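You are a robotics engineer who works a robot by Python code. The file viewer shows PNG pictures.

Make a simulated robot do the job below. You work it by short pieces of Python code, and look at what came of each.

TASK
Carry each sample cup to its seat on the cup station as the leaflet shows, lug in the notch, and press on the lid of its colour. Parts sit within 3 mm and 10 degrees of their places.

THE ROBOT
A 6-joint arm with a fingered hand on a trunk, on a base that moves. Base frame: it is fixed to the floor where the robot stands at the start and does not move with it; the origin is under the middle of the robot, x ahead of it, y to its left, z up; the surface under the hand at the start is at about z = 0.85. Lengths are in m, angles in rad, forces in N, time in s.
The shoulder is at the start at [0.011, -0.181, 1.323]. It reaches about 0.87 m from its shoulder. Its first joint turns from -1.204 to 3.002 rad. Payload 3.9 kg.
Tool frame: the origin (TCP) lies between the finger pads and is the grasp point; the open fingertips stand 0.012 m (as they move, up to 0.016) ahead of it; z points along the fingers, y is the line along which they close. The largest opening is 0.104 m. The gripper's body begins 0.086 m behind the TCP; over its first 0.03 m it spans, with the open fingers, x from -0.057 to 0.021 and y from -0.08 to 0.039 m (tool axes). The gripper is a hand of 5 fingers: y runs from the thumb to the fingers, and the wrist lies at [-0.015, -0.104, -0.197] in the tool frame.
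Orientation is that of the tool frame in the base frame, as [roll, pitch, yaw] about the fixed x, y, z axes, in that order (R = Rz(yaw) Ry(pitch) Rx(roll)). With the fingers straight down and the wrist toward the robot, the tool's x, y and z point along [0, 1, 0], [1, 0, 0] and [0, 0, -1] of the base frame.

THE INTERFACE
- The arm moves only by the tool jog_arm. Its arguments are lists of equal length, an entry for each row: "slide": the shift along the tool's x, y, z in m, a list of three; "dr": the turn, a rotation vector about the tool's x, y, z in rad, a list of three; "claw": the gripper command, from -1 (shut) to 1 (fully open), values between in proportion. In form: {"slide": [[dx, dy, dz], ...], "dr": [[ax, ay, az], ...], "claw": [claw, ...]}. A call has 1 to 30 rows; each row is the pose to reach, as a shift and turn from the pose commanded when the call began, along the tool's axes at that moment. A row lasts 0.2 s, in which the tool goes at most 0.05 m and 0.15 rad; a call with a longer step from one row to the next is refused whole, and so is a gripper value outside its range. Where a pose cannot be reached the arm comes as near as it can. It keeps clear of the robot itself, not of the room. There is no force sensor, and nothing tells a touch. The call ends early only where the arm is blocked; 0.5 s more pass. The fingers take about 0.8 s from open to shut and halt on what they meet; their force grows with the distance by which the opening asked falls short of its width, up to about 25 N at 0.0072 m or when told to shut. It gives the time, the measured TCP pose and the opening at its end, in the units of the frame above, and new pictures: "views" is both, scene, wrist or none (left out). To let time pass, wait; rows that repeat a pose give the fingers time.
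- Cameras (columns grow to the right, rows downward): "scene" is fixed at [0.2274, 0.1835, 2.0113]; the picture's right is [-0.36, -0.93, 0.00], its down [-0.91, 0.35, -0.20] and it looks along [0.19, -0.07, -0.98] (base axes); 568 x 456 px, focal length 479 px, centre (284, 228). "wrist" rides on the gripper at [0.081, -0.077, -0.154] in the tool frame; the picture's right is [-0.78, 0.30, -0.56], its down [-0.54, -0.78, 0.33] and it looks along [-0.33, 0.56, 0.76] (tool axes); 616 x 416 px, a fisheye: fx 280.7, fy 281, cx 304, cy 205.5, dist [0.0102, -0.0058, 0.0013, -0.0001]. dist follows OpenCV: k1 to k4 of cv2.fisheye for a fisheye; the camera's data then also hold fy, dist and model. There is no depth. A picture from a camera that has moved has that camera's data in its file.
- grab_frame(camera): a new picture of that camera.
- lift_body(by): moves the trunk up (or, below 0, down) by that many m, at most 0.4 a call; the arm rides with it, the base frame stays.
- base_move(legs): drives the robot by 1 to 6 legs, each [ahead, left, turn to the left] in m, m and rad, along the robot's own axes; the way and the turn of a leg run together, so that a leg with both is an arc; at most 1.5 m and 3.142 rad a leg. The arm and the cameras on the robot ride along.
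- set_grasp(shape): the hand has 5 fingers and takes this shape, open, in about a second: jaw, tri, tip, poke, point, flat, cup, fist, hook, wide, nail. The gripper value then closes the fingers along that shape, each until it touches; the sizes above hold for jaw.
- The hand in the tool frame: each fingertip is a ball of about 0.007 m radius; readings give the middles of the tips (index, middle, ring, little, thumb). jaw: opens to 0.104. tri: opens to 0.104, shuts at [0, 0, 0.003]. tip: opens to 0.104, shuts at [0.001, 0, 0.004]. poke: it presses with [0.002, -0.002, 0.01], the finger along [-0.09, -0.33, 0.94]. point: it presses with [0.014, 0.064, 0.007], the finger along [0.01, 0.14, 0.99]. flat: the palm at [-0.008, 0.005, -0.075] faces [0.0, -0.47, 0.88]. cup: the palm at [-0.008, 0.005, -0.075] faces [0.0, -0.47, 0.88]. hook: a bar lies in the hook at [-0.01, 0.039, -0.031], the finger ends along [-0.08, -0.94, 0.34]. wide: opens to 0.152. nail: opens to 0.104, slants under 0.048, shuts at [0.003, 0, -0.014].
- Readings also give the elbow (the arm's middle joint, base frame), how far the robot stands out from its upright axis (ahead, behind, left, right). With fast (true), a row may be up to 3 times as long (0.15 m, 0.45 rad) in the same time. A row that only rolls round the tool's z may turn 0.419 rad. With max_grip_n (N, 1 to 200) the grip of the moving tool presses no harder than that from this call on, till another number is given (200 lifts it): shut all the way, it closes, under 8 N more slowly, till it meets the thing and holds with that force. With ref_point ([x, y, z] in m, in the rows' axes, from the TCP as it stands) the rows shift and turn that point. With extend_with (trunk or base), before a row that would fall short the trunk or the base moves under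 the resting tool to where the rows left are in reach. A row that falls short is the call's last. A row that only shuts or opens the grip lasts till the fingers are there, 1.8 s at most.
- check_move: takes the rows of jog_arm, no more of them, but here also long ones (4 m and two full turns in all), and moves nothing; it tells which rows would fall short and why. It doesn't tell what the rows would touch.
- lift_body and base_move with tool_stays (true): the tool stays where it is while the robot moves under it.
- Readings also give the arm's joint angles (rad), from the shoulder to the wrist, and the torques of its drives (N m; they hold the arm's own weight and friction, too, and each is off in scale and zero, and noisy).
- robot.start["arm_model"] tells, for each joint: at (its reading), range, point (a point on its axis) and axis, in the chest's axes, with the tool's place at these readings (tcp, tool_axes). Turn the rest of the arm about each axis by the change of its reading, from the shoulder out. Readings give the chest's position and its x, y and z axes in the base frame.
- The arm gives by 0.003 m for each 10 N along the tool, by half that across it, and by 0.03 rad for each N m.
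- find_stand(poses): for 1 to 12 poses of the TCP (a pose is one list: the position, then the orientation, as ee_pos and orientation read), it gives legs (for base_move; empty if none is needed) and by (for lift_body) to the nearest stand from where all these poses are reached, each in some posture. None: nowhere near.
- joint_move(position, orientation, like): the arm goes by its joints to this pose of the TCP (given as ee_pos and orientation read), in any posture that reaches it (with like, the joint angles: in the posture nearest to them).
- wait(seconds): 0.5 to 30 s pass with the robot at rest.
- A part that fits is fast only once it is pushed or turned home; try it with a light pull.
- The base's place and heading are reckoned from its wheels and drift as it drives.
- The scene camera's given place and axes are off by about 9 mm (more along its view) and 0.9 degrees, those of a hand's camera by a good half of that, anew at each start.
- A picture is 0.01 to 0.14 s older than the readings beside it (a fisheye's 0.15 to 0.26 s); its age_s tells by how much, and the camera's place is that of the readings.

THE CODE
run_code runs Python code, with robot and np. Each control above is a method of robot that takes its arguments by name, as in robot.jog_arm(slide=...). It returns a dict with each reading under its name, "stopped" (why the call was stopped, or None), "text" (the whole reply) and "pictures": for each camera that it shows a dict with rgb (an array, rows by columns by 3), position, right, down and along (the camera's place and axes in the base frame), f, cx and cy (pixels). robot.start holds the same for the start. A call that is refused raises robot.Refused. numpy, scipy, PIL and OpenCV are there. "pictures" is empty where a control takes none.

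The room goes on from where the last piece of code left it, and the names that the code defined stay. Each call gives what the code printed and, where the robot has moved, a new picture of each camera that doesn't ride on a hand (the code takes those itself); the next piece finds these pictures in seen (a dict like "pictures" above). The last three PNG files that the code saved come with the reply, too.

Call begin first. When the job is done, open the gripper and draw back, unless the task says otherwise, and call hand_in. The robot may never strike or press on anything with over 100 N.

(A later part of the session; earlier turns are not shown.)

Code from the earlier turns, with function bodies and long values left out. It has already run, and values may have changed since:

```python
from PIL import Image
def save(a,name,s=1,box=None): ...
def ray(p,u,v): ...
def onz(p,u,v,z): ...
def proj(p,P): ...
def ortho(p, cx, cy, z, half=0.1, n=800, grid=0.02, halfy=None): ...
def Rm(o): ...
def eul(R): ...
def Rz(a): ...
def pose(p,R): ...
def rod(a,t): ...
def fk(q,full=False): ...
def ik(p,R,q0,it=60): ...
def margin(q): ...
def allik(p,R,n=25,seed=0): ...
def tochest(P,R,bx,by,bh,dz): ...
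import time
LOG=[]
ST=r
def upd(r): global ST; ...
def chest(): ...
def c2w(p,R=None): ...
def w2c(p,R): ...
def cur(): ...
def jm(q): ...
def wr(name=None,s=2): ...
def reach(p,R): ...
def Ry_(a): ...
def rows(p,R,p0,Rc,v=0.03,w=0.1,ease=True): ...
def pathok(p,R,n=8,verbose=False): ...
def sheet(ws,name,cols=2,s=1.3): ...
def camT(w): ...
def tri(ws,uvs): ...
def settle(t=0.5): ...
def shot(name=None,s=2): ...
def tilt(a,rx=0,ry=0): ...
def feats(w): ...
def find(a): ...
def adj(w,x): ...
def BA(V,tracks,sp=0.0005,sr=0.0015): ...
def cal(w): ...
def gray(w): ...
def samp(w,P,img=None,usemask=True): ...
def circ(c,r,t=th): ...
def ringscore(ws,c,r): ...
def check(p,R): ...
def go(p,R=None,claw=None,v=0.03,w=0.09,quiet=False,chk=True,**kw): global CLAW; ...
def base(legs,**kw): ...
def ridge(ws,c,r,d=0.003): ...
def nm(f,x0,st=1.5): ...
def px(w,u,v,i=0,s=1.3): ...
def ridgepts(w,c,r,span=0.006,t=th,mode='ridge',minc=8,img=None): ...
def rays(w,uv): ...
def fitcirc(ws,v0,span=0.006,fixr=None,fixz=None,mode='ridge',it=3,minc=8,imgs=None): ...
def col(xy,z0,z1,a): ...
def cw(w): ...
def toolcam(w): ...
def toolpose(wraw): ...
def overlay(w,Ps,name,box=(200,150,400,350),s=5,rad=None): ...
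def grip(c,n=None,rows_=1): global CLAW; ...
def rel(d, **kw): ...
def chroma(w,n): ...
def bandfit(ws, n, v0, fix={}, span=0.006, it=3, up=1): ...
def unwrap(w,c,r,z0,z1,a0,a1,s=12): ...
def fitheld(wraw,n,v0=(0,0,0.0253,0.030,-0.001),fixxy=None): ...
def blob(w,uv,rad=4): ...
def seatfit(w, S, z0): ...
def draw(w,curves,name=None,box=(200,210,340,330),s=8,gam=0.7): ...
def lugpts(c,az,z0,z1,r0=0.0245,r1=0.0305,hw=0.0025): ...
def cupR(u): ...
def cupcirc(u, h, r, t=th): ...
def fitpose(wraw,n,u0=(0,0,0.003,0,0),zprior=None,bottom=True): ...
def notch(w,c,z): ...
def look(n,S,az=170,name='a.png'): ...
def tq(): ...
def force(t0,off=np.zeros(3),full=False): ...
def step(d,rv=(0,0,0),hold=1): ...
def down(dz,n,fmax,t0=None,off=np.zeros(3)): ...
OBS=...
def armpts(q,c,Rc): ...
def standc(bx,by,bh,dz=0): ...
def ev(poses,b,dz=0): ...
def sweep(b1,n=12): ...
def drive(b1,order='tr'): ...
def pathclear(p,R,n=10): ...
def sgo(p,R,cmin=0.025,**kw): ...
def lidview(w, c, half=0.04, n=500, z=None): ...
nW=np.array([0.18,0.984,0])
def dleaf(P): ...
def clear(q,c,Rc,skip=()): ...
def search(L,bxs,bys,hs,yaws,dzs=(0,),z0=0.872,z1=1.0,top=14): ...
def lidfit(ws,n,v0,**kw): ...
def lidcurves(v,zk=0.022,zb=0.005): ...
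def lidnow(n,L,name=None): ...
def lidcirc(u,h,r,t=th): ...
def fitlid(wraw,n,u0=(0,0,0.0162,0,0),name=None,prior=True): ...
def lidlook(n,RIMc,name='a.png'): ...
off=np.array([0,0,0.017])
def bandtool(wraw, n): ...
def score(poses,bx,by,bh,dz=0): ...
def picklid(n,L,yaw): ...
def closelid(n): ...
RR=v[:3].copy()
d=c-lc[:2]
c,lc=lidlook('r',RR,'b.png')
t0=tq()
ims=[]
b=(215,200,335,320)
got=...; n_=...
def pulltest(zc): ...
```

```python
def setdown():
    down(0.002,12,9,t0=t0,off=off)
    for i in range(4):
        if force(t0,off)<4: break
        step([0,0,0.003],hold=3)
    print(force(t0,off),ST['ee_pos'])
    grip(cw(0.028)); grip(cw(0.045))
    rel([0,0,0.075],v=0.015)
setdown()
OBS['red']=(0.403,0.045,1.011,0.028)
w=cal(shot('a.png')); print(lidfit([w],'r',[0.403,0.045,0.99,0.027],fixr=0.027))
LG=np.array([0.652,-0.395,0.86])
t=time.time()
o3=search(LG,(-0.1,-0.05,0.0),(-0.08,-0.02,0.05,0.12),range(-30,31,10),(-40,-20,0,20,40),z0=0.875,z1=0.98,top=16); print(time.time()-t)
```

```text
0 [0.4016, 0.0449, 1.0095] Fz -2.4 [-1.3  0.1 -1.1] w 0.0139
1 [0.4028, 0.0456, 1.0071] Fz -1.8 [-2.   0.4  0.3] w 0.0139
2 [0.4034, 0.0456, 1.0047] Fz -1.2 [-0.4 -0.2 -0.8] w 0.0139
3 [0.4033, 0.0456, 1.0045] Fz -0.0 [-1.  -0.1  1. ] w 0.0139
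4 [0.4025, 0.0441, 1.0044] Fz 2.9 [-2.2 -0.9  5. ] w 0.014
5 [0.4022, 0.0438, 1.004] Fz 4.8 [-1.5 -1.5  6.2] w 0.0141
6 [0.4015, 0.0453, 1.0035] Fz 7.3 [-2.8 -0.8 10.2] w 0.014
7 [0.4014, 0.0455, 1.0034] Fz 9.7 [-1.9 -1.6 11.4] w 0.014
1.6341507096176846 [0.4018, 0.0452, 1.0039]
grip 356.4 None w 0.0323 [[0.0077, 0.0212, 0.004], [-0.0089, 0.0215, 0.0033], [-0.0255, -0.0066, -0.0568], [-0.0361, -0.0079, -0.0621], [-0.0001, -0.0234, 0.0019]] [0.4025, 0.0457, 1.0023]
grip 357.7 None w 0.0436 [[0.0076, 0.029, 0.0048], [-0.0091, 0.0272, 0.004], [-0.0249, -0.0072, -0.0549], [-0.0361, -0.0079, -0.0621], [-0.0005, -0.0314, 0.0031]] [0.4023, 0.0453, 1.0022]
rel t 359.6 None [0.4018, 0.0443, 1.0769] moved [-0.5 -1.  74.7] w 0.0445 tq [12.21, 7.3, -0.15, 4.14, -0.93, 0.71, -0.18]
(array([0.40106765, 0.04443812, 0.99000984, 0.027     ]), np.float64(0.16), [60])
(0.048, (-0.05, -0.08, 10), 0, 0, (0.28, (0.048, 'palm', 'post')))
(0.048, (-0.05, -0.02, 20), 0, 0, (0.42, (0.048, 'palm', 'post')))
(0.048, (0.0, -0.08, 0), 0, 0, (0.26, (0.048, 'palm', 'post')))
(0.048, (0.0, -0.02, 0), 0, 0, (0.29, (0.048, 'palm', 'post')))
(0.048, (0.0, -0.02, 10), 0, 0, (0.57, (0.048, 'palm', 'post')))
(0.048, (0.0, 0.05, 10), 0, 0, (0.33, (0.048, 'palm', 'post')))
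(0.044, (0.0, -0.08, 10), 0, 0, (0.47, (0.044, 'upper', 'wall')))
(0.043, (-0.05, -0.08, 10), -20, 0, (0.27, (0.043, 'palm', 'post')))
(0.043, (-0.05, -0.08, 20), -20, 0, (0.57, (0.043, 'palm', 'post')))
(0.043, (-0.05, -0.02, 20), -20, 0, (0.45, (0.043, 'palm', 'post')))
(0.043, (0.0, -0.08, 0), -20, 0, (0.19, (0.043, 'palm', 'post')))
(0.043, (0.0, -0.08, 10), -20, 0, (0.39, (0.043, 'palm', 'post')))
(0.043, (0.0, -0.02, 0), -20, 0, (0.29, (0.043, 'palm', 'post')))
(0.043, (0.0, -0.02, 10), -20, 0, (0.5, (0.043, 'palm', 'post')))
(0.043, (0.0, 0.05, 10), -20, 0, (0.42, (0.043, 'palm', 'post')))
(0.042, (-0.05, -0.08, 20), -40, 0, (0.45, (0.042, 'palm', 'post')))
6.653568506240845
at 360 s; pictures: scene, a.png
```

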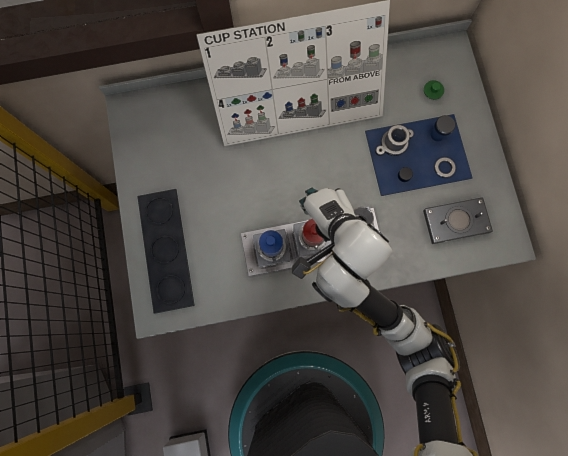

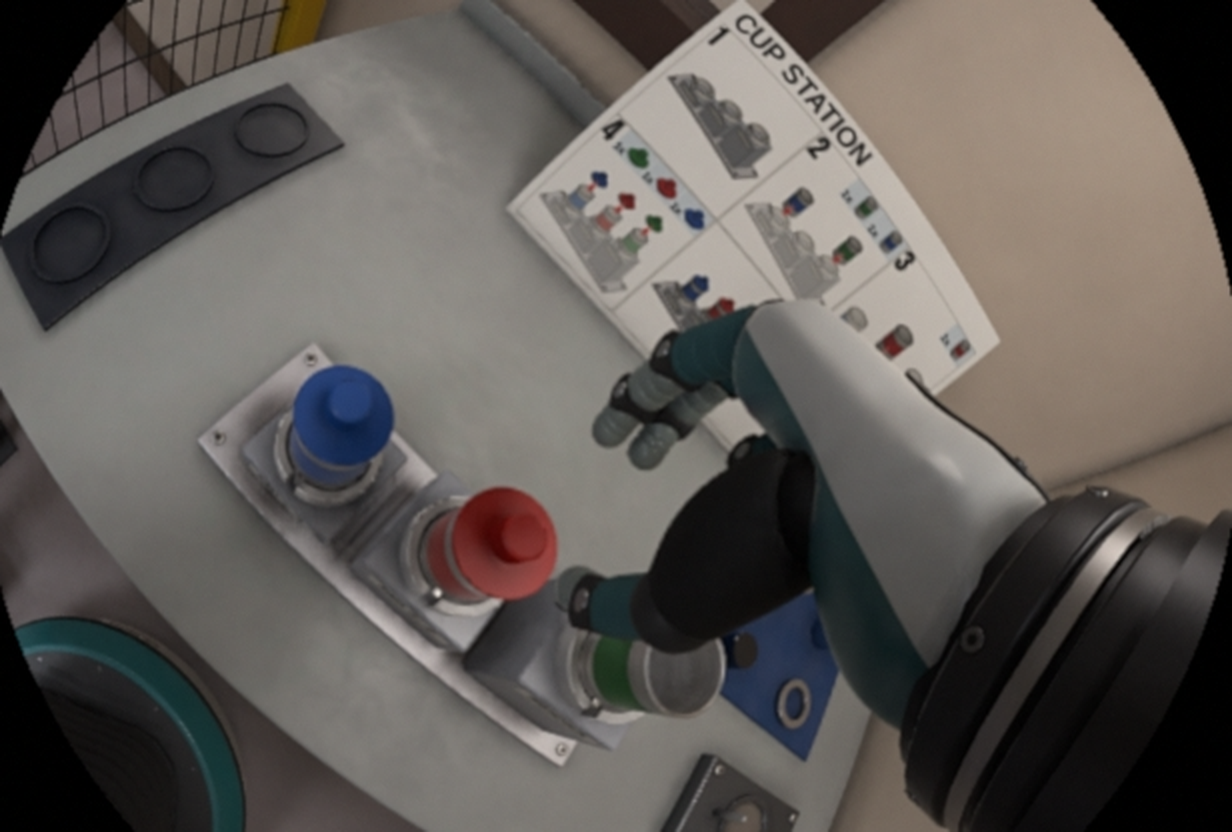

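```python
sgo([0.47,0.08,1.11],Ry_(5))
def sweep2(bs,n=10):
    q=np.array(ST['joint angles']); b0=np.array(ST['robot x, y, heading']); b0[2]=np.degrees(b0[2]); dz=ST['chest position'][2]-1.323
    for b1 in bs:
        out=[]
        for s in np.linspace(0,1,n):
            b=b0+(np.array(b1)-b0)*s; c,Rc=standc(*b,dz); out.append(clear(q,c,Rc))
        print(b1,min(out),(c+Rc@fk(q)[0]).round(3)); b0=np.array(b1)
sweep2([(-0.14,0.25,10),(-0.12,0.02,10),(0,0.02,10)])
for b in ((0,0.02,10),(-0.02,0.0,14),(-0.02,0.02,12)):
    print(b,[ev([([*LG[:2],z],-5)],b) for z in (0.875,0.93,1.0)])
```

```text
clear (0.143, 'palm', 'green')
t 361.6 pos [0.4719, 0.0824, 1.1084] err [ 1.9  2.4 -1.6] deg [ 0.21  0.23 -0.  ] w 0.0445 q [0.63, 0.305, 0.0, 1.84, 0.19, -1.826, 0.218]
(-0.14, 0.25, 10) (0.145, 'fore', 'red') [0.45  0.015 1.115]
(-0.12, 0.02, 10) (0.135, 'fore', 'green') [ 0.47  -0.215  1.115]
(0, 0.02, 10) (0.11, 'fore', 'green') [ 0.59  -0.215  1.115]
(0, 0.02, 10) [(0.5, (0.047, 'palm', 'post')), (0.66, (0.059, 'w2', 'wall')), (0.72, (0.059, 'w2', 'wall'))]
(-0.02, 0.0, 14) [(0.5, (0.047, 'palm', 'post')), (0.68, (0.059, 'w2', 'wall')), (0.77, (0.059, 'w2', 'wall'))]
(-0.02, 0.02, 12) [(0.36, (0.047, 'palm', 'post')), (0.58, (0.059, 'w2', 'wall')), (0.74, (0.059, 'w2', 'wall'))]
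at 362 s; pictures: scene
```

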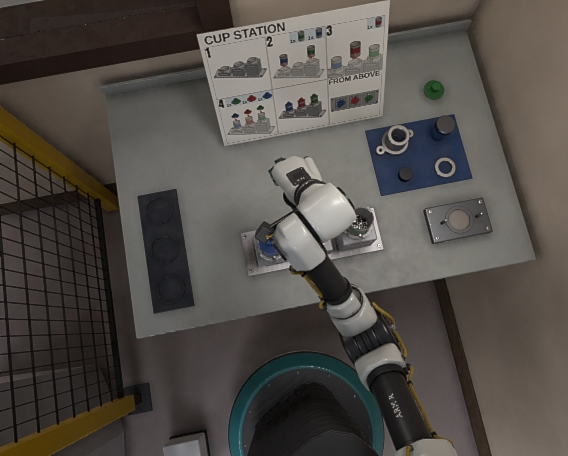

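```python
drive((-0.12,0.02,10),'rt'); drive((-0.005,0.02,10),'tr')
sgo([0.63,-0.37,1.03],Ry_(-8))
w=cal(shot('b.png'))
sgo([*LG[:2],0.96],Ry_(-10),v=0.02)
v,p,k=lidnow('g',LG); save(LOG[-1]['rgb'],'a.png',2)
```

```text
base [-0.1199, 0.0202, 0.176] None [0.4688, -0.2105, 1.1096] [0.603, 0.317, 0.284, 0.398]
base [-0.0074, 0.0193, 0.181] None [0.5824, -0.2137, 1.1092] [0.602, 0.311, 0.286, 0.4]
clear (0.085, 'w2', 'wall')
t 369.1 pos [0.6299, -0.3696, 1.03] err [-0.1  0.4  0. ] deg [ 0.12  0.02 -0.07] w 0.0445 q [0.574, 0.614, 0.0, 1.436, 0.431, -1.396, 0.211]
clear (0.068, 'w2', 'wall')
t 371.4 pos [0.6518, -0.3953, 0.9615] err [-0.2 -0.3  1.5] deg [-0.13 -0.07  0.04] w 0.0445 q [0.614, 0.562, 0.0, 1.143, 0.382, -1.164, 0.126]
lid [ 0.658  -0.4081  0.86    0.0268] 0.19 [60] tcp [ 0.6518 -0.3967  0.9603] lid-tcp mm [  6.3 -11.3]
at 372 s; pictures: scene, b.png, a.png
```

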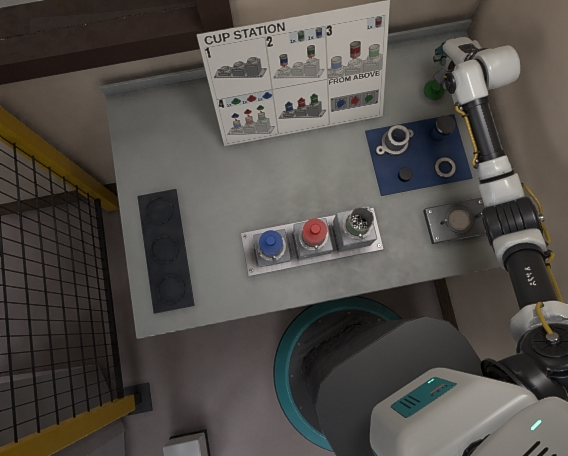

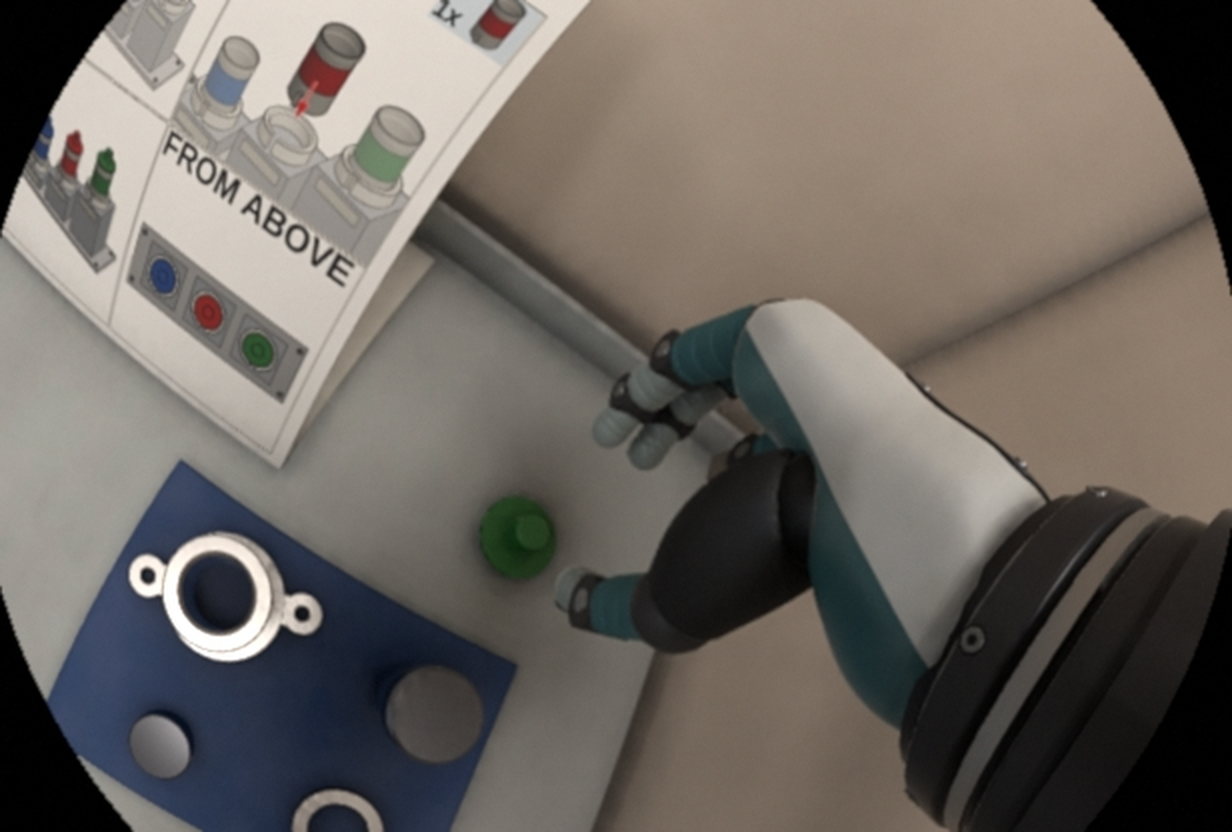

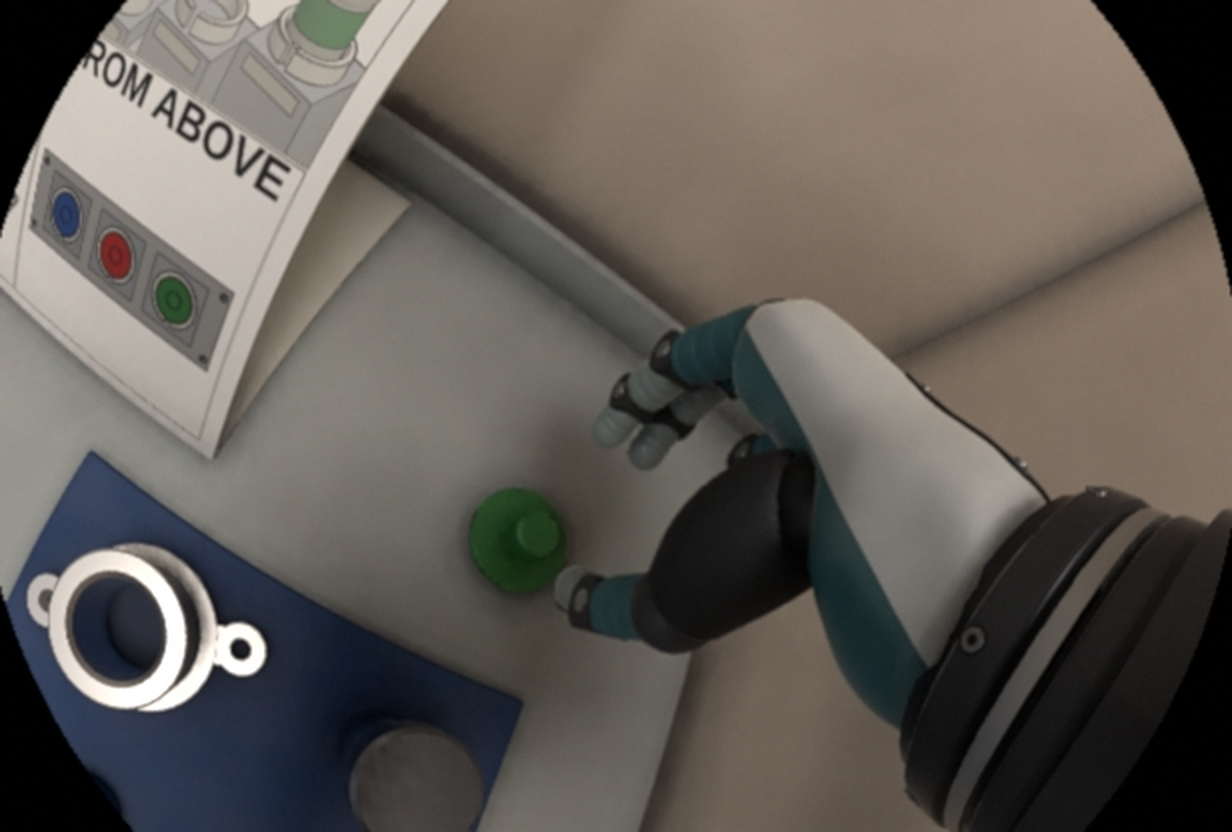

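```python
LG[:2]=v[:2]
wa,wb=cal(LOG[-2]),cal(LOG[-1])
Pp=tri([wa,wb],[(435/2,714/2),(417/2,787/2)]); print('post',Pp.round(3),np.linalg.norm(onz(wa,484/2,714/2,Pp[2])-Pp).round(3))
print('table edge',(onz(wb,690/2,660/2,0.85)@nW).round(3),(onz(wb,645/2,820/2,0.85)@nW).round(3))
OBS['post']=(Pp[0],Pp[1],Pp[2]+0.003,0.024)
print(pathclear([*LG[:2],0.876],Ry_(-10)))
sgo([*LG[:2],0.935],Ry_(-10),v=0.015)
v,p,k=lidnow('g',LG); LG[:2]=v[:2]
v,p=picklid('g',LG,-10)
```

```text
post [ 0.543 -0.362  0.928] 0.025
table edge -0.419 -0.421
(0.047, 'palm', 'post')
clear (0.056, 'w2', 'wall')
t 374.0 pos [0.6582, -0.4081, 0.9342] err [ 0.2 -0.  -0.8] deg [-0.13 -0.07  0.04] w 0.0445 q [0.649, 0.552, 0.0, 1.002, 0.389, -1.065, 0.068]
lid [ 0.6583 -0.4074  0.86    0.027 ] 0.17 [60] tcp [ 0.6572 -0.4082  0.9355] lid-tcp mm [1.2 0.9]
clear (0.057, 'w2', 'wall')
t 375.8 pos [0.6595, -0.4077, 0.8998] err [ 1.2 -0.3 -0.2] deg [-0.13 -0.07  0.1 ] w 0.0445 q [0.66, 0.52, 0.0, 0.887, 0.379, -0.96, 0.037]
lid [ 0.6595 -0.409   0.86    0.027 ] 0.19 [51] tcp [ 0.6594 -0.4085  0.9005] lid-tcp mm [ 0.1 -0.4]
rel t 377.7 None [0.6589, -0.4088, 0.8875] moved [ -0.7  -0.9 -12.7] w 0.0445 tq [17.33, 8.26, -0.58, 6.6, -0.89, 0.99, -0.23]
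rel t 379.7 None [0.6582, -0.4079, 0.8781] moved [-0.9  0.8 -9.6] w 0.0445 tq [16.75, 9.3, -0.22, 7.09, -0.84, 0.83, -0.08]
lid [ 0.6592 -0.4082  0.86    0.027 ] 0.16 [39] tcp [ 0.6594 -0.4083  0.8767] lid-tcp mm [-0.1  0.1]
F 0.09947635971876213 [0.6582, -0.4081, 0.8783]
at 380 s; pictures: scene, b.png, a.png
```

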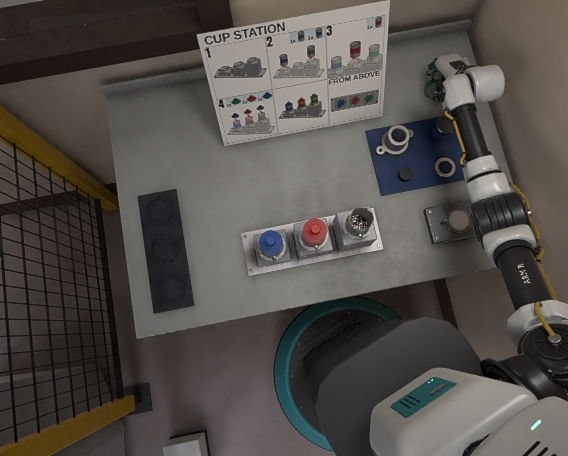

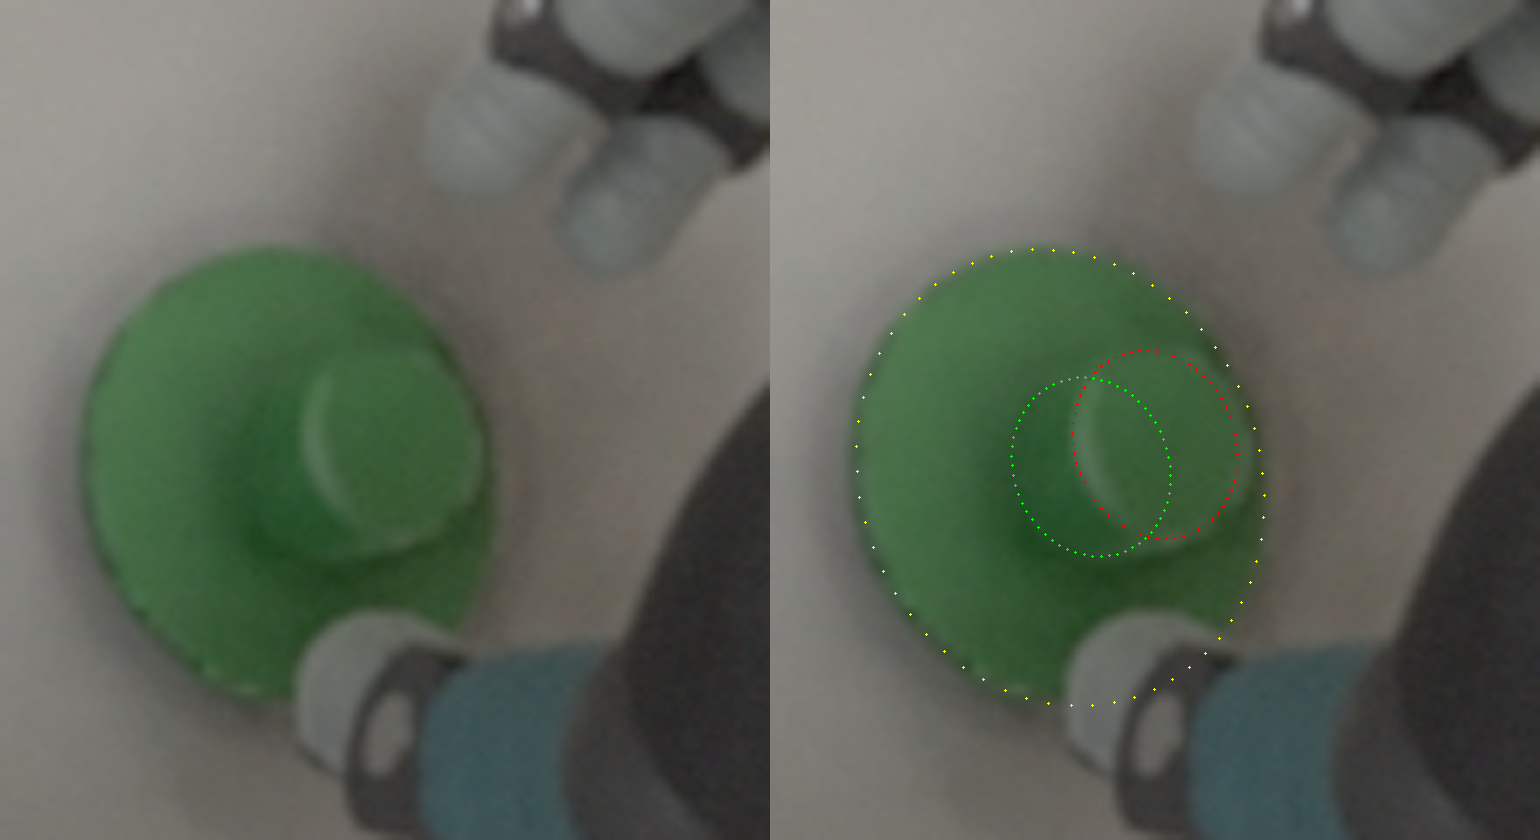

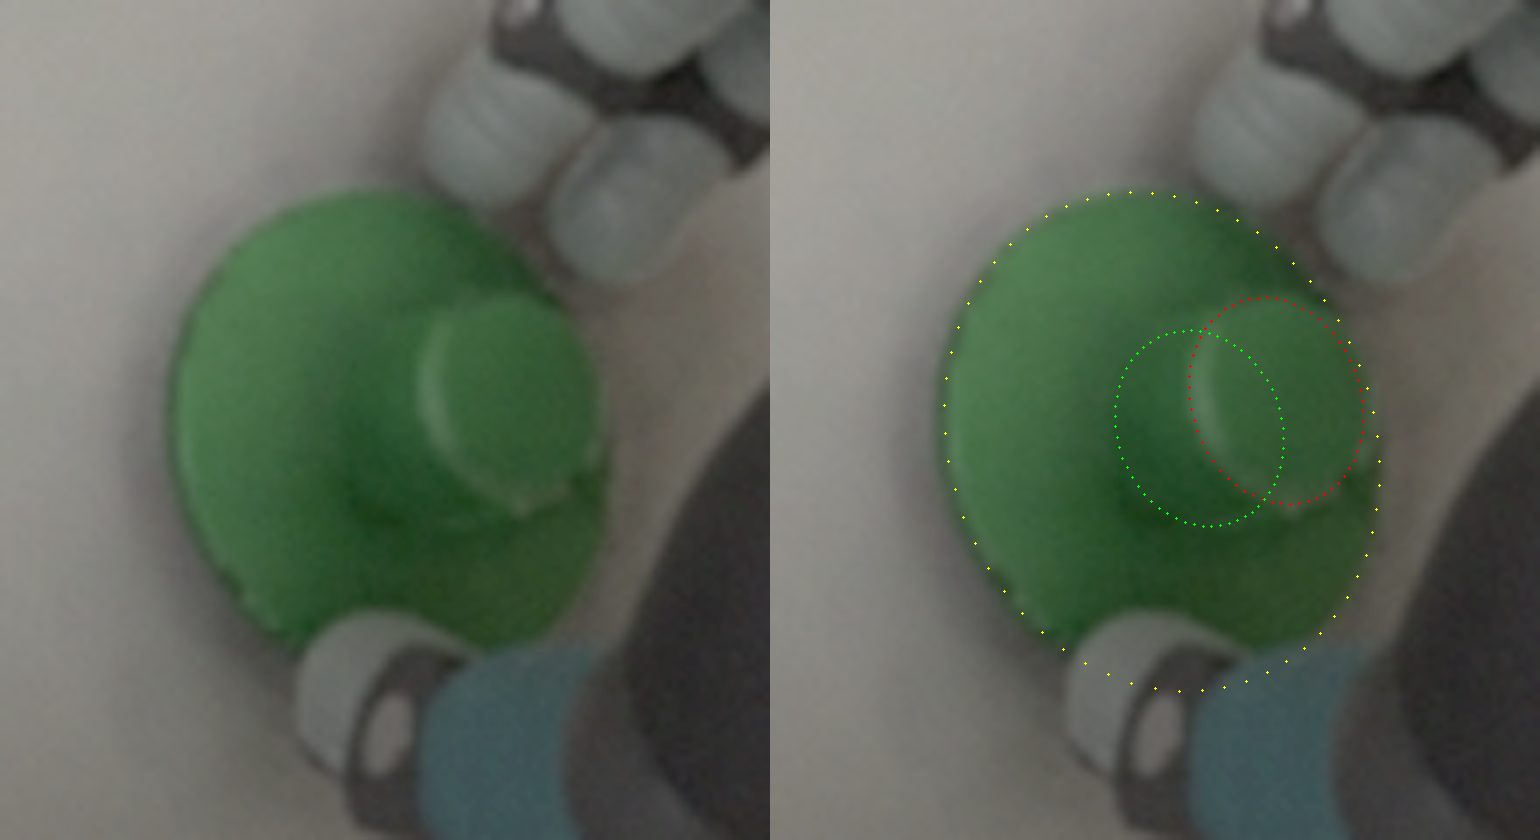

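```python
closelid('g')
for b in ((-0.14,0.2,10),(-0.14,0.15,15),(-0.16,0.15,15),(-0.16,0.2,10),(-0.14,0.15,12)):
    print(b,[ev(col([0.386,-0.054],1.035,1.11,a),b) for a in (0,15,30)])
```

```text
grip 381.9 None w 0.028 [[0.0085, 0.022, 0.0042], [-0.0088, 0.0216, 0.0043], [-0.0249, -0.0072, -0.0549], [-0.0361, -0.0079, -0.0621], [0.0013, -0.0232, 0.0019]] [0.6582, -0.4081, 0.8783]
grip 383.0 None w 0.0151 [[0.0093, 0.0157, 0.0038], [-0.0083, 0.0153, 0.0043], [-0.0249, -0.0063, -0.0577], [-0.036, -0.0072, -0.0644], [-0.0008, -0.0145, 0.0031]] [0.6582, -0.4082, 0.8783]
rel t 385.3 None [0.6588, -0.4079, 0.9079] moved [ 0.6  0.2 29.6] w 0.0151 tq [16.7, 9.99, -0.31, 6.52, -0.79, 0.82, -0.19]
[[0.0093, 0.0157, 0.0038], [-0.0083, 0.0153, 0.0043], [-0.0251, -0.0044, -0.0662], [-0.0377, -0.006, -0.0712], [-0.0008, -0.0145, 0.0031]]
lid in tool [-0.2  0.2 17.5] lean [-1.4  1.9] 46 0.14
lid in tool [-0.   0.9 16.4] lean [-1.9  0.9] 46 0.14
lid in tool [ 0.   1.1 16.9] lean [-3.5  1.4] 46 0.14
(-0.14, 0.2, 10) [(0.14, (0.095, 'palm', 'green')), (0.28, (0.095, 'palm', 'green')), (0.39, (0.095, 'palm', 'green'))]
(-0.14, 0.15, 15) [(0.07, (0.095, 'palm', 'green')), (0.24, (0.095, 'palm', 'green')), (0.34, (0.095, 'palm', 'green'))]
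(-0.16, 0.15, 15) [(0.09, (0.095, 'palm', 'green')), (0.22, (0.095, 'palm', 'green')), (0.35, (0.095, 'palm', 'green'))]
(-0.16, 0.2, 10) [(0.15, (0.095, 'palm', 'green')), (0.26, (0.095, 'palm', 'green')), (0.34, (0.095, 'palm', 'green'))]
(-0.14, 0.15, 12) [(0.04, (0.095, 'palm', 'green')), (0.14, (0.095, 'palm', 'green')), (0.26, (0.095, 'palm', 'green'))]
at 386 s; pictures: scene, a.png
```

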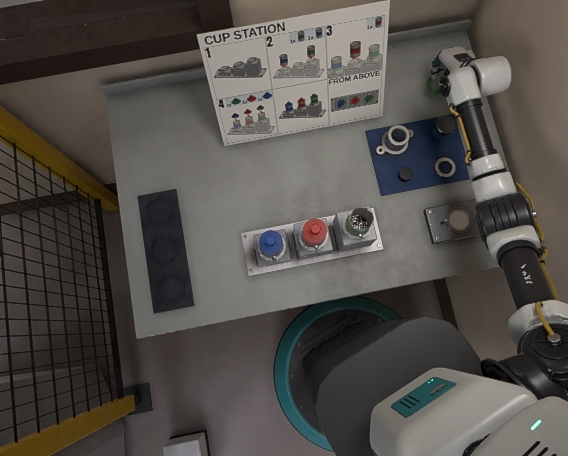

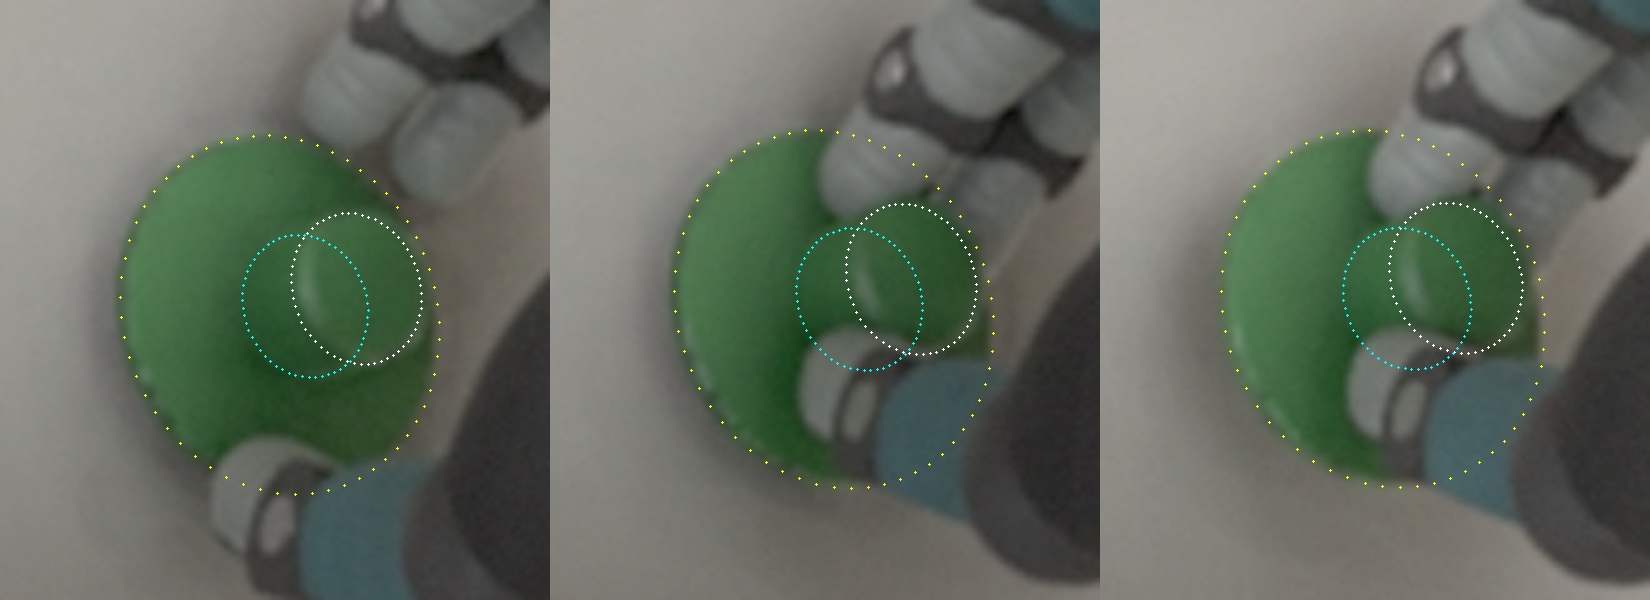

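```python
sgo([0.65,-0.40,0.99],Ry_(-10),v=0.025)
sgo([0.58,-0.24,1.11],Ry_(5),v=0.025)
sweep2([(-0.14,0.02,10.4),(-0.14,0.2,10.4)])
drive((-0.14,0.02,10.4)); drive((-0.14,0.2,10.4))
sgo([0.432,-0.055,1.105],Ry_(22),v=0.02)
w=cal(shot('a.png')); v,e,k=fitcirc([w],[0.386,-0.054,1.022,0.0249],fixz=1.022,span=0.008); print(v,e,k); print(fitcirc([w],v,fixr=0.0249)); RG=v[:3].copy()
u=fitlid(LOG[-1],'g')
```

```text
clear (0.056, 'w2', 'wall')
t 387.5 pos [0.6492, -0.4003, 0.988] err [-0.8 -0.3 -2. ] deg [-0.19 -0.06  0.04] w 0.0156 q [0.625, 0.593, 0.0, 1.203, 0.405, -1.234, 0.138]
clear (0.063, 'w2', 'wall')
t 390.8 pos [0.5787, -0.2393, 1.1112] err [-1.3  0.7  1.2] deg [ 0.52  0.01 -0.18] w 0.0156 q [0.599, 0.452, 0.0, 1.861, 0.408, -1.787, 0.194]
(-0.14, 0.02, 10.4) (0.116, 'upper', 'wall') [ 0.449 -0.235  1.119]
(-0.14, 0.2, 10.4) (0.116, 'upper', 'wall') [ 0.449 -0.055  1.119]
base [-0.1387, 0.0235, 0.176] None [0.4435, -0.2408, 1.1109] [0.585, 0.326, 0.284, 0.424]
base [-0.1417, 0.1972, 0.171] None [0.4443, -0.0647, 1.1128] [0.585, 0.317, 0.29, 0.424]
clear (0.156, 'fore', 'green')
t 396.8 pos [0.4326, -0.0531, 1.1045] err [ 0.6  1.9 -0.5] deg [0.17 0.03 0.01] w 0.0149 q [0.553, 0.553, 0.0, 1.89, 0.684, -1.733, 0.023]
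[ 0.38631952 -0.05596795  1.022       0.02552094] 0.43 [57]
(array([ 0.38481368, -0.05478652,  1.02805764,  0.02489999]), np.float64(0.35), [57])
lid in tool [-0.2  0.2 16.8] lean [-2.3 -1.2] 45 0.15
at 397 s; pictures: scene, a.png
```

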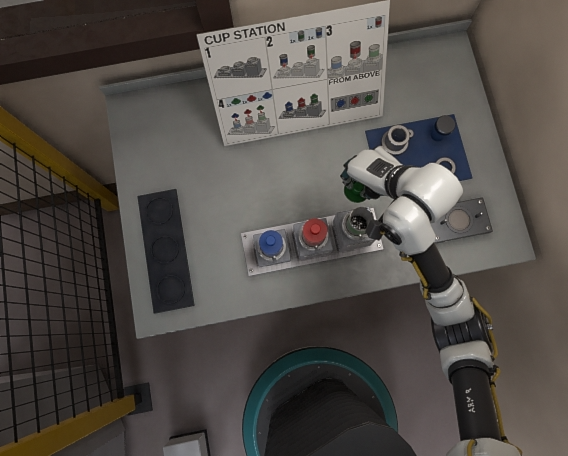

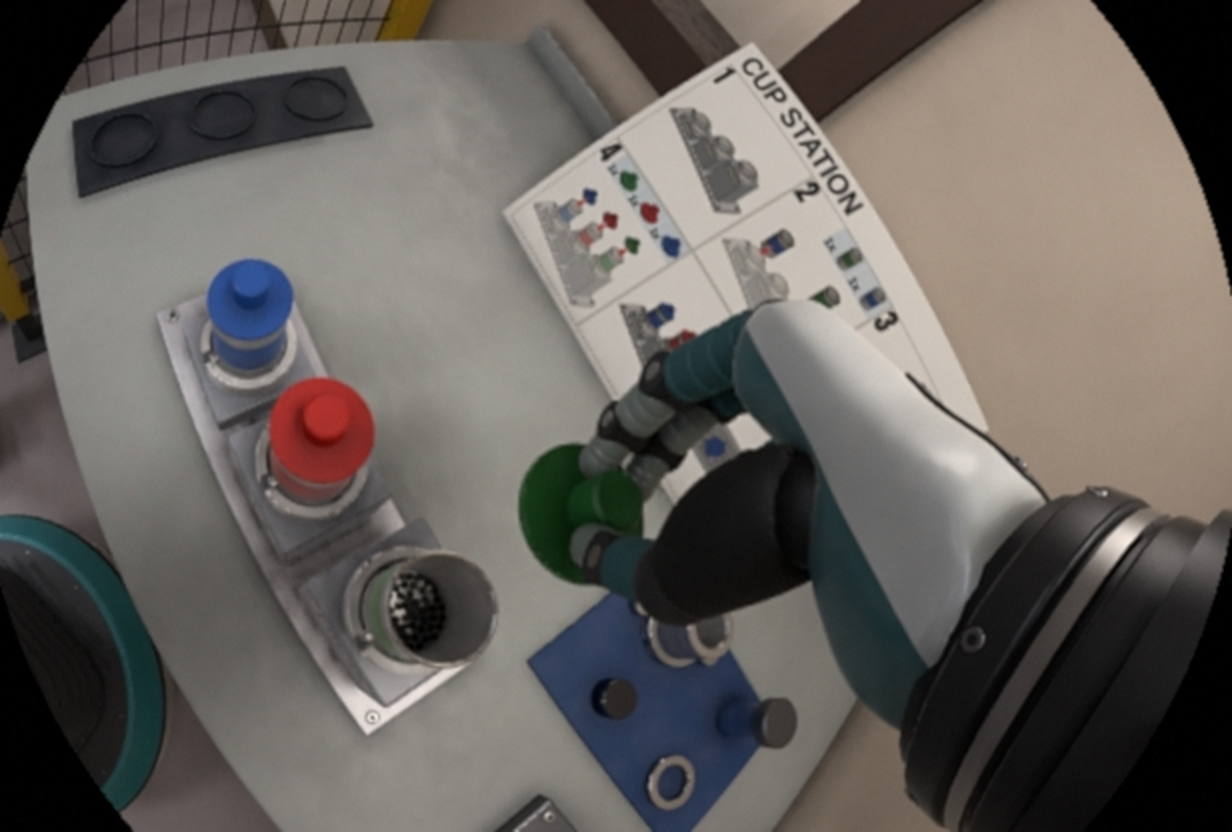

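```python
RG[:2]=[0.386,-0.0557]
sgo([RG[0],RG[1],1.085],Ry_(22),v=0.015)
c,lc=lidlook('g',RG,'b.png')
d=c-lc[:2]; rel([d[0]*0.8,d[1]*0.8,-0.022],v=0.008)
c,lc=lidlook('g',RG); print(ST['fingertips'])
```

```text
clear (0.145, 'palm', 'green')
t 399.5 pos [0.3858, -0.0572, 1.0845] err [-0.2 -1.5 -0.5] deg [ 0.16 -0.09 -0.1 ] w 0.0153 q [0.347, 0.705, 0.0, 2.082, 0.791, -1.637, 0.169]
lid in tool [-0.3  0.3 17.2] lean [-3.4 -0.4] 46 0.02
Traceback (most recent call last):
  File "code91", line 4, in <module>
    c,lc=lidlook('g',RG,'b.png')
         ~~~~~~~^^^^^^^^^^^^^^^^
  File "code70", line 11, in lidlook
    bf_=bandfit([w],n,[*RIMc[:2],0.0253,z-0.0455,z-0.0145],fix=[lambda u:(u[2]-0.0253)*30,lambda u:(u[3]-(z-0.0455))*10],span=0.004) if lc[2]-z>0.018 else None
        ~~~~~~~^^^^^^^^^^^^^^^^^^^^^^^^^^^^^^^^^^^^^^^^^^^^^^^^^^^^^^^^^^^^^^^^^^^^^^^^^^^^^^^^^^^^^^^^^^^^^^^^^^^^^^^^^^^^^^^^^^^^^
  File "code27", line 32, in bandfit
    s=least_squares(res,v,loss='soft_l1',f_scale=0.3,x_scale=1e-3); v=s.x
  File "code27", line 28, in res
    z=np.where(K==3,u[3],u[4]); P=O+D*((z-O[:,2])/D[:,2])[:,None]
                                          ~^^^^^
IndexError: too many indices for array: array is 1-dimensional, but 2 were indexed
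at 400 s; pictures: scene
```

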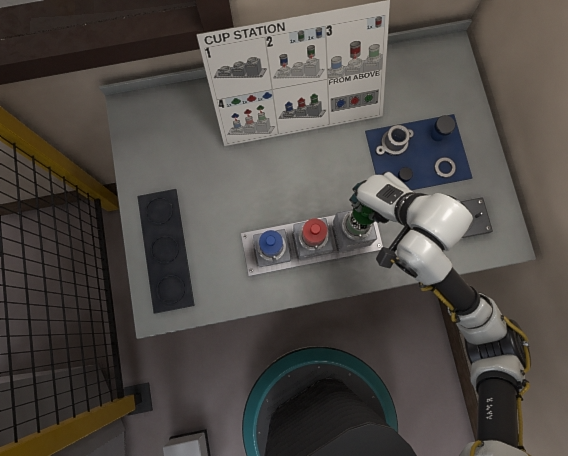

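```python
_bandfit=bandfit
def bandfit(*a,**k):
    try: return _bandfit(*a,**k)
    except Exception: return None
c,lc=lidlook('g',RG,'b.png')
d=c-lc[:2]; assert np.linalg.norm(d)<0.005
rel([d[0]*0.8,d[1]*0.8,-0.022],v=0.008)
c,lc=lidlook('g',RG); print(ST['fingertips'])
```

```text
lid in tool [-0.4  0.6 17.4] lean [-4.3  1.3] 46 0.14
tcp [ 0.3854 -0.0563  1.0851] ee [0.3857, -0.0572, 1.0845] lid [ 0.3861 -0.0564  1.0677] rim [ 0.3844 -0.0534] 37 rim-lid [-1.7  3. ] prior-lid [-0.1  0.7] band None tilt [-0.   0.2]
rel t 401.9 None [0.3831, -0.0544, 1.0613] moved [ -2.6   2.8 -23.2] w 0.0147 tq [10.74, 9.34, -0.15, 5.34, -0.87, 0.97, -0.1]
lid in tool [-0.3  0.4 17.7] lean [-2.3  2.4] 46 0.15
tcp [ 0.3842 -0.0549  1.0617] ee [0.3831, -0.0545, 1.0613] lid [ 0.3847 -0.055   1.044 ] rim [ 0.3856 -0.0538] 36 rim-lid [1.  1.2] prior-lid [ 1.3 -0.7] band [1.1 0.1] tilt [0.1 0.1]
[[0.0079, 0.0153, 0.0042], [-0.0091, 0.0141, 0.0034], [-0.0251, -0.0044, -0.0662], [-0.0377, -0.006, -0.0712], [0.0006, -0.0146, 0.0025]]
at 402 s; pictures: scene, b.png, a.png
```

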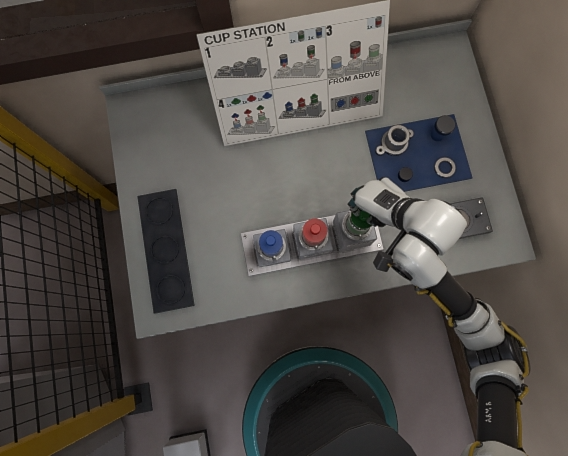

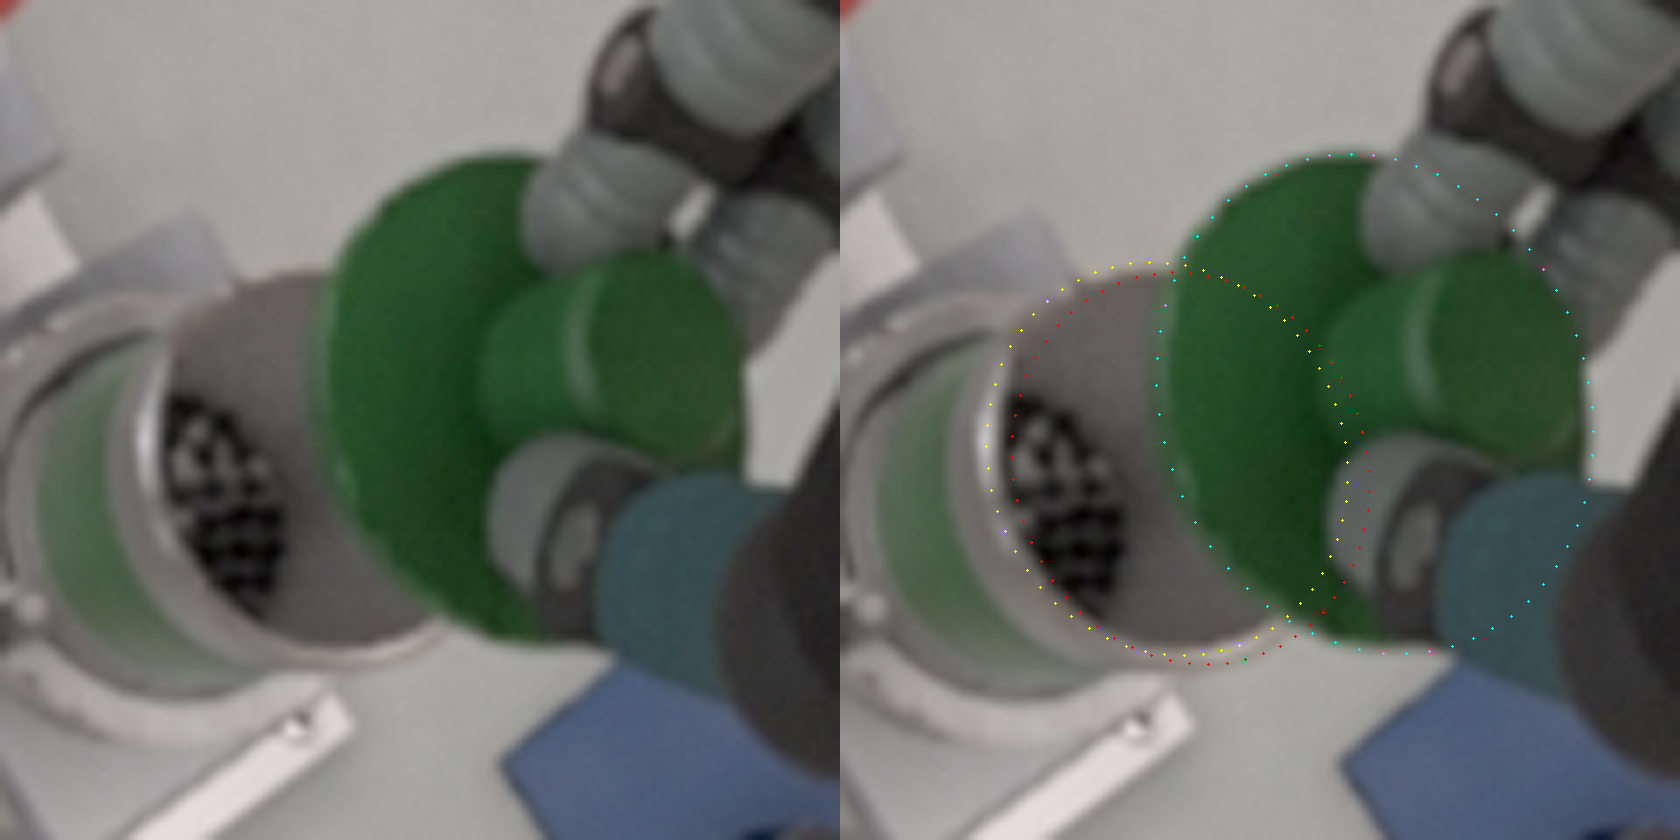

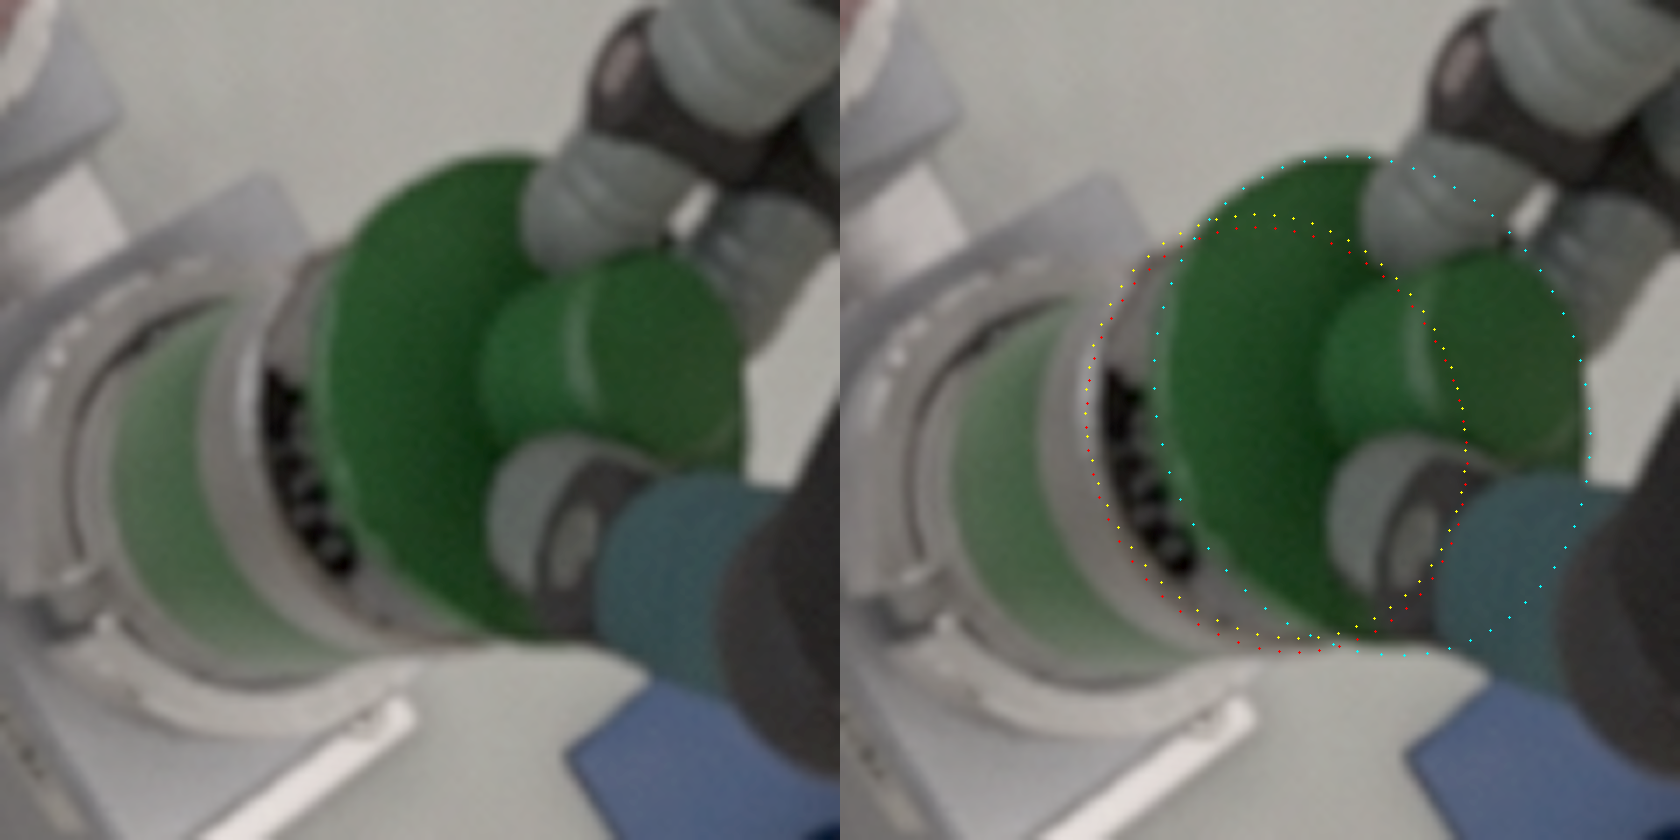

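```python
rel([0.001,0.0006,-0.008],v=0.005)
c,lc=lidlook('g',RG,'b.png')
t0=tq(); ims=[]; b=(215,200,335,320); got=False
for i in range(28):
    r=step([0,0,-0.0015],hold=2); f=force(t0,off)
    print(i,r['ee_pos'],'Fz %.1f'%f,force(t0,off,True).round(1),'w',r['width'])
    if f>4 and not got: got=True; ims.append(draw(shot(),[],box=b,s=7)); zc=r['ee_pos'][2]; assert zc<1.046,'early contact'
    if f>21 or r['stopped']: break
ims.append(draw(shot(),[],box=b,s=7)); Image.fromarray(np.hstack(ims)).save('a.png')
```

```text
rel t 403.4 None [0.3858, -0.0535, 1.0536] moved [ 2.7  1.  -7.7] w 0.0147 tq [11.39, 8.57, -0.32, 4.98, -0.83, 0.96, -0.19]
lid in tool [-0.   0.  17.6] lean [-0.9  1.3] 46 0.15
tcp [ 0.3856 -0.0537  1.0538] ee [0.3858, -0.0535, 1.0535] lid [ 0.3856 -0.0537  1.0362] rim [ 0.3829 -0.0564] 32 rim-lid [-2.8 -2.7] prior-lid [ 0.4 -2. ] band None tilt [0.1 0.1]
0 [0.3855, -0.0521, 1.0515] Fz -0.2 [ 0.8 -0.1 -1.1] w 0.0147
1 [0.3857, -0.0521, 1.0511] Fz -0.5 [-1.1 -0.1  0.8] w 0.0147
2 [0.3849, -0.0528, 1.0506] Fz -0.4 [-1.4 -0.1  1.2] w 0.0147
3 [0.386, -0.0536, 1.0484] Fz -0.6 [-1.  -0.2  0.6] w 0.0147
4 [0.3855, -0.0534, 1.047] Fz -0.2 [-1.5 -0.2  1.5] w 0.0146
5 [0.384, -0.0533, 1.0459] Fz -0.6 [-0.8 -0.4  0.4] w 0.0146
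6 [0.3861, -0.054, 1.0437] Fz -1.2 [ 0.1 -0.6 -1.2] w 0.0146
7 [0.385, -0.0531, 1.0425] Fz -1.0 [-2.2 -0.   1.4] w 0.0146
8 [0.3858, -0.0542, 1.042] Fz 0.3 [-1.1 -0.7  1.7] w 0.0146
9 [0.3844, -0.0543, 1.0403] Fz 1.7 [ 0.1 -1.1  1.6] w 0.0138
10 [0.3844, -0.0545, 1.0398] Fz 3.8 [-2.7 -0.5  6.9] w 0.0142
11 [0.3848, -0.0534, 1.0398] Fz 7.4 [-0.5 -1.9  8.1] w 0.0145
12 [0.3849, -0.0536, 1.0396] Fz 7.5 [-2.3 -1.3 10.2] w 0.0145
13 [0.3851, -0.0535, 1.0394] Fz 8.8 [-2.9 -0.7 12.1] w 0.014
14 [0.3851, -0.0535, 1.0398] Fz 10.9 [-3.7 -0.5 15. ] w 0.014
15 [0.3849, -0.0536, 1.0392] Fz 12.9 [-2.8 -1.1 16. ] w 0.0143
16 [0.3849, -0.0537, 1.0392] Fz 13.7 [-2.6 -1.1 16.7] w 0.0143
17 [0.3848, -0.0538, 1.039] Fz 15.3 [-6.4 -0.7 22.5] w 0.015
18 [0.3847, -0.0536, 1.0385] Fz 17.8 [-4.7 -1.4 23.2] w 0.0158
19 [0.3847, -0.0536, 1.0385] Fz 19.0 [-5.6 -1.5 25.4] w 0.0159
20 [0.3847, -0.0536, 1.0384] Fz 21.2 [-5.2 -1.3 27.1] w 0.0158
at 417 s; pictures: scene, b.png, a.png
```

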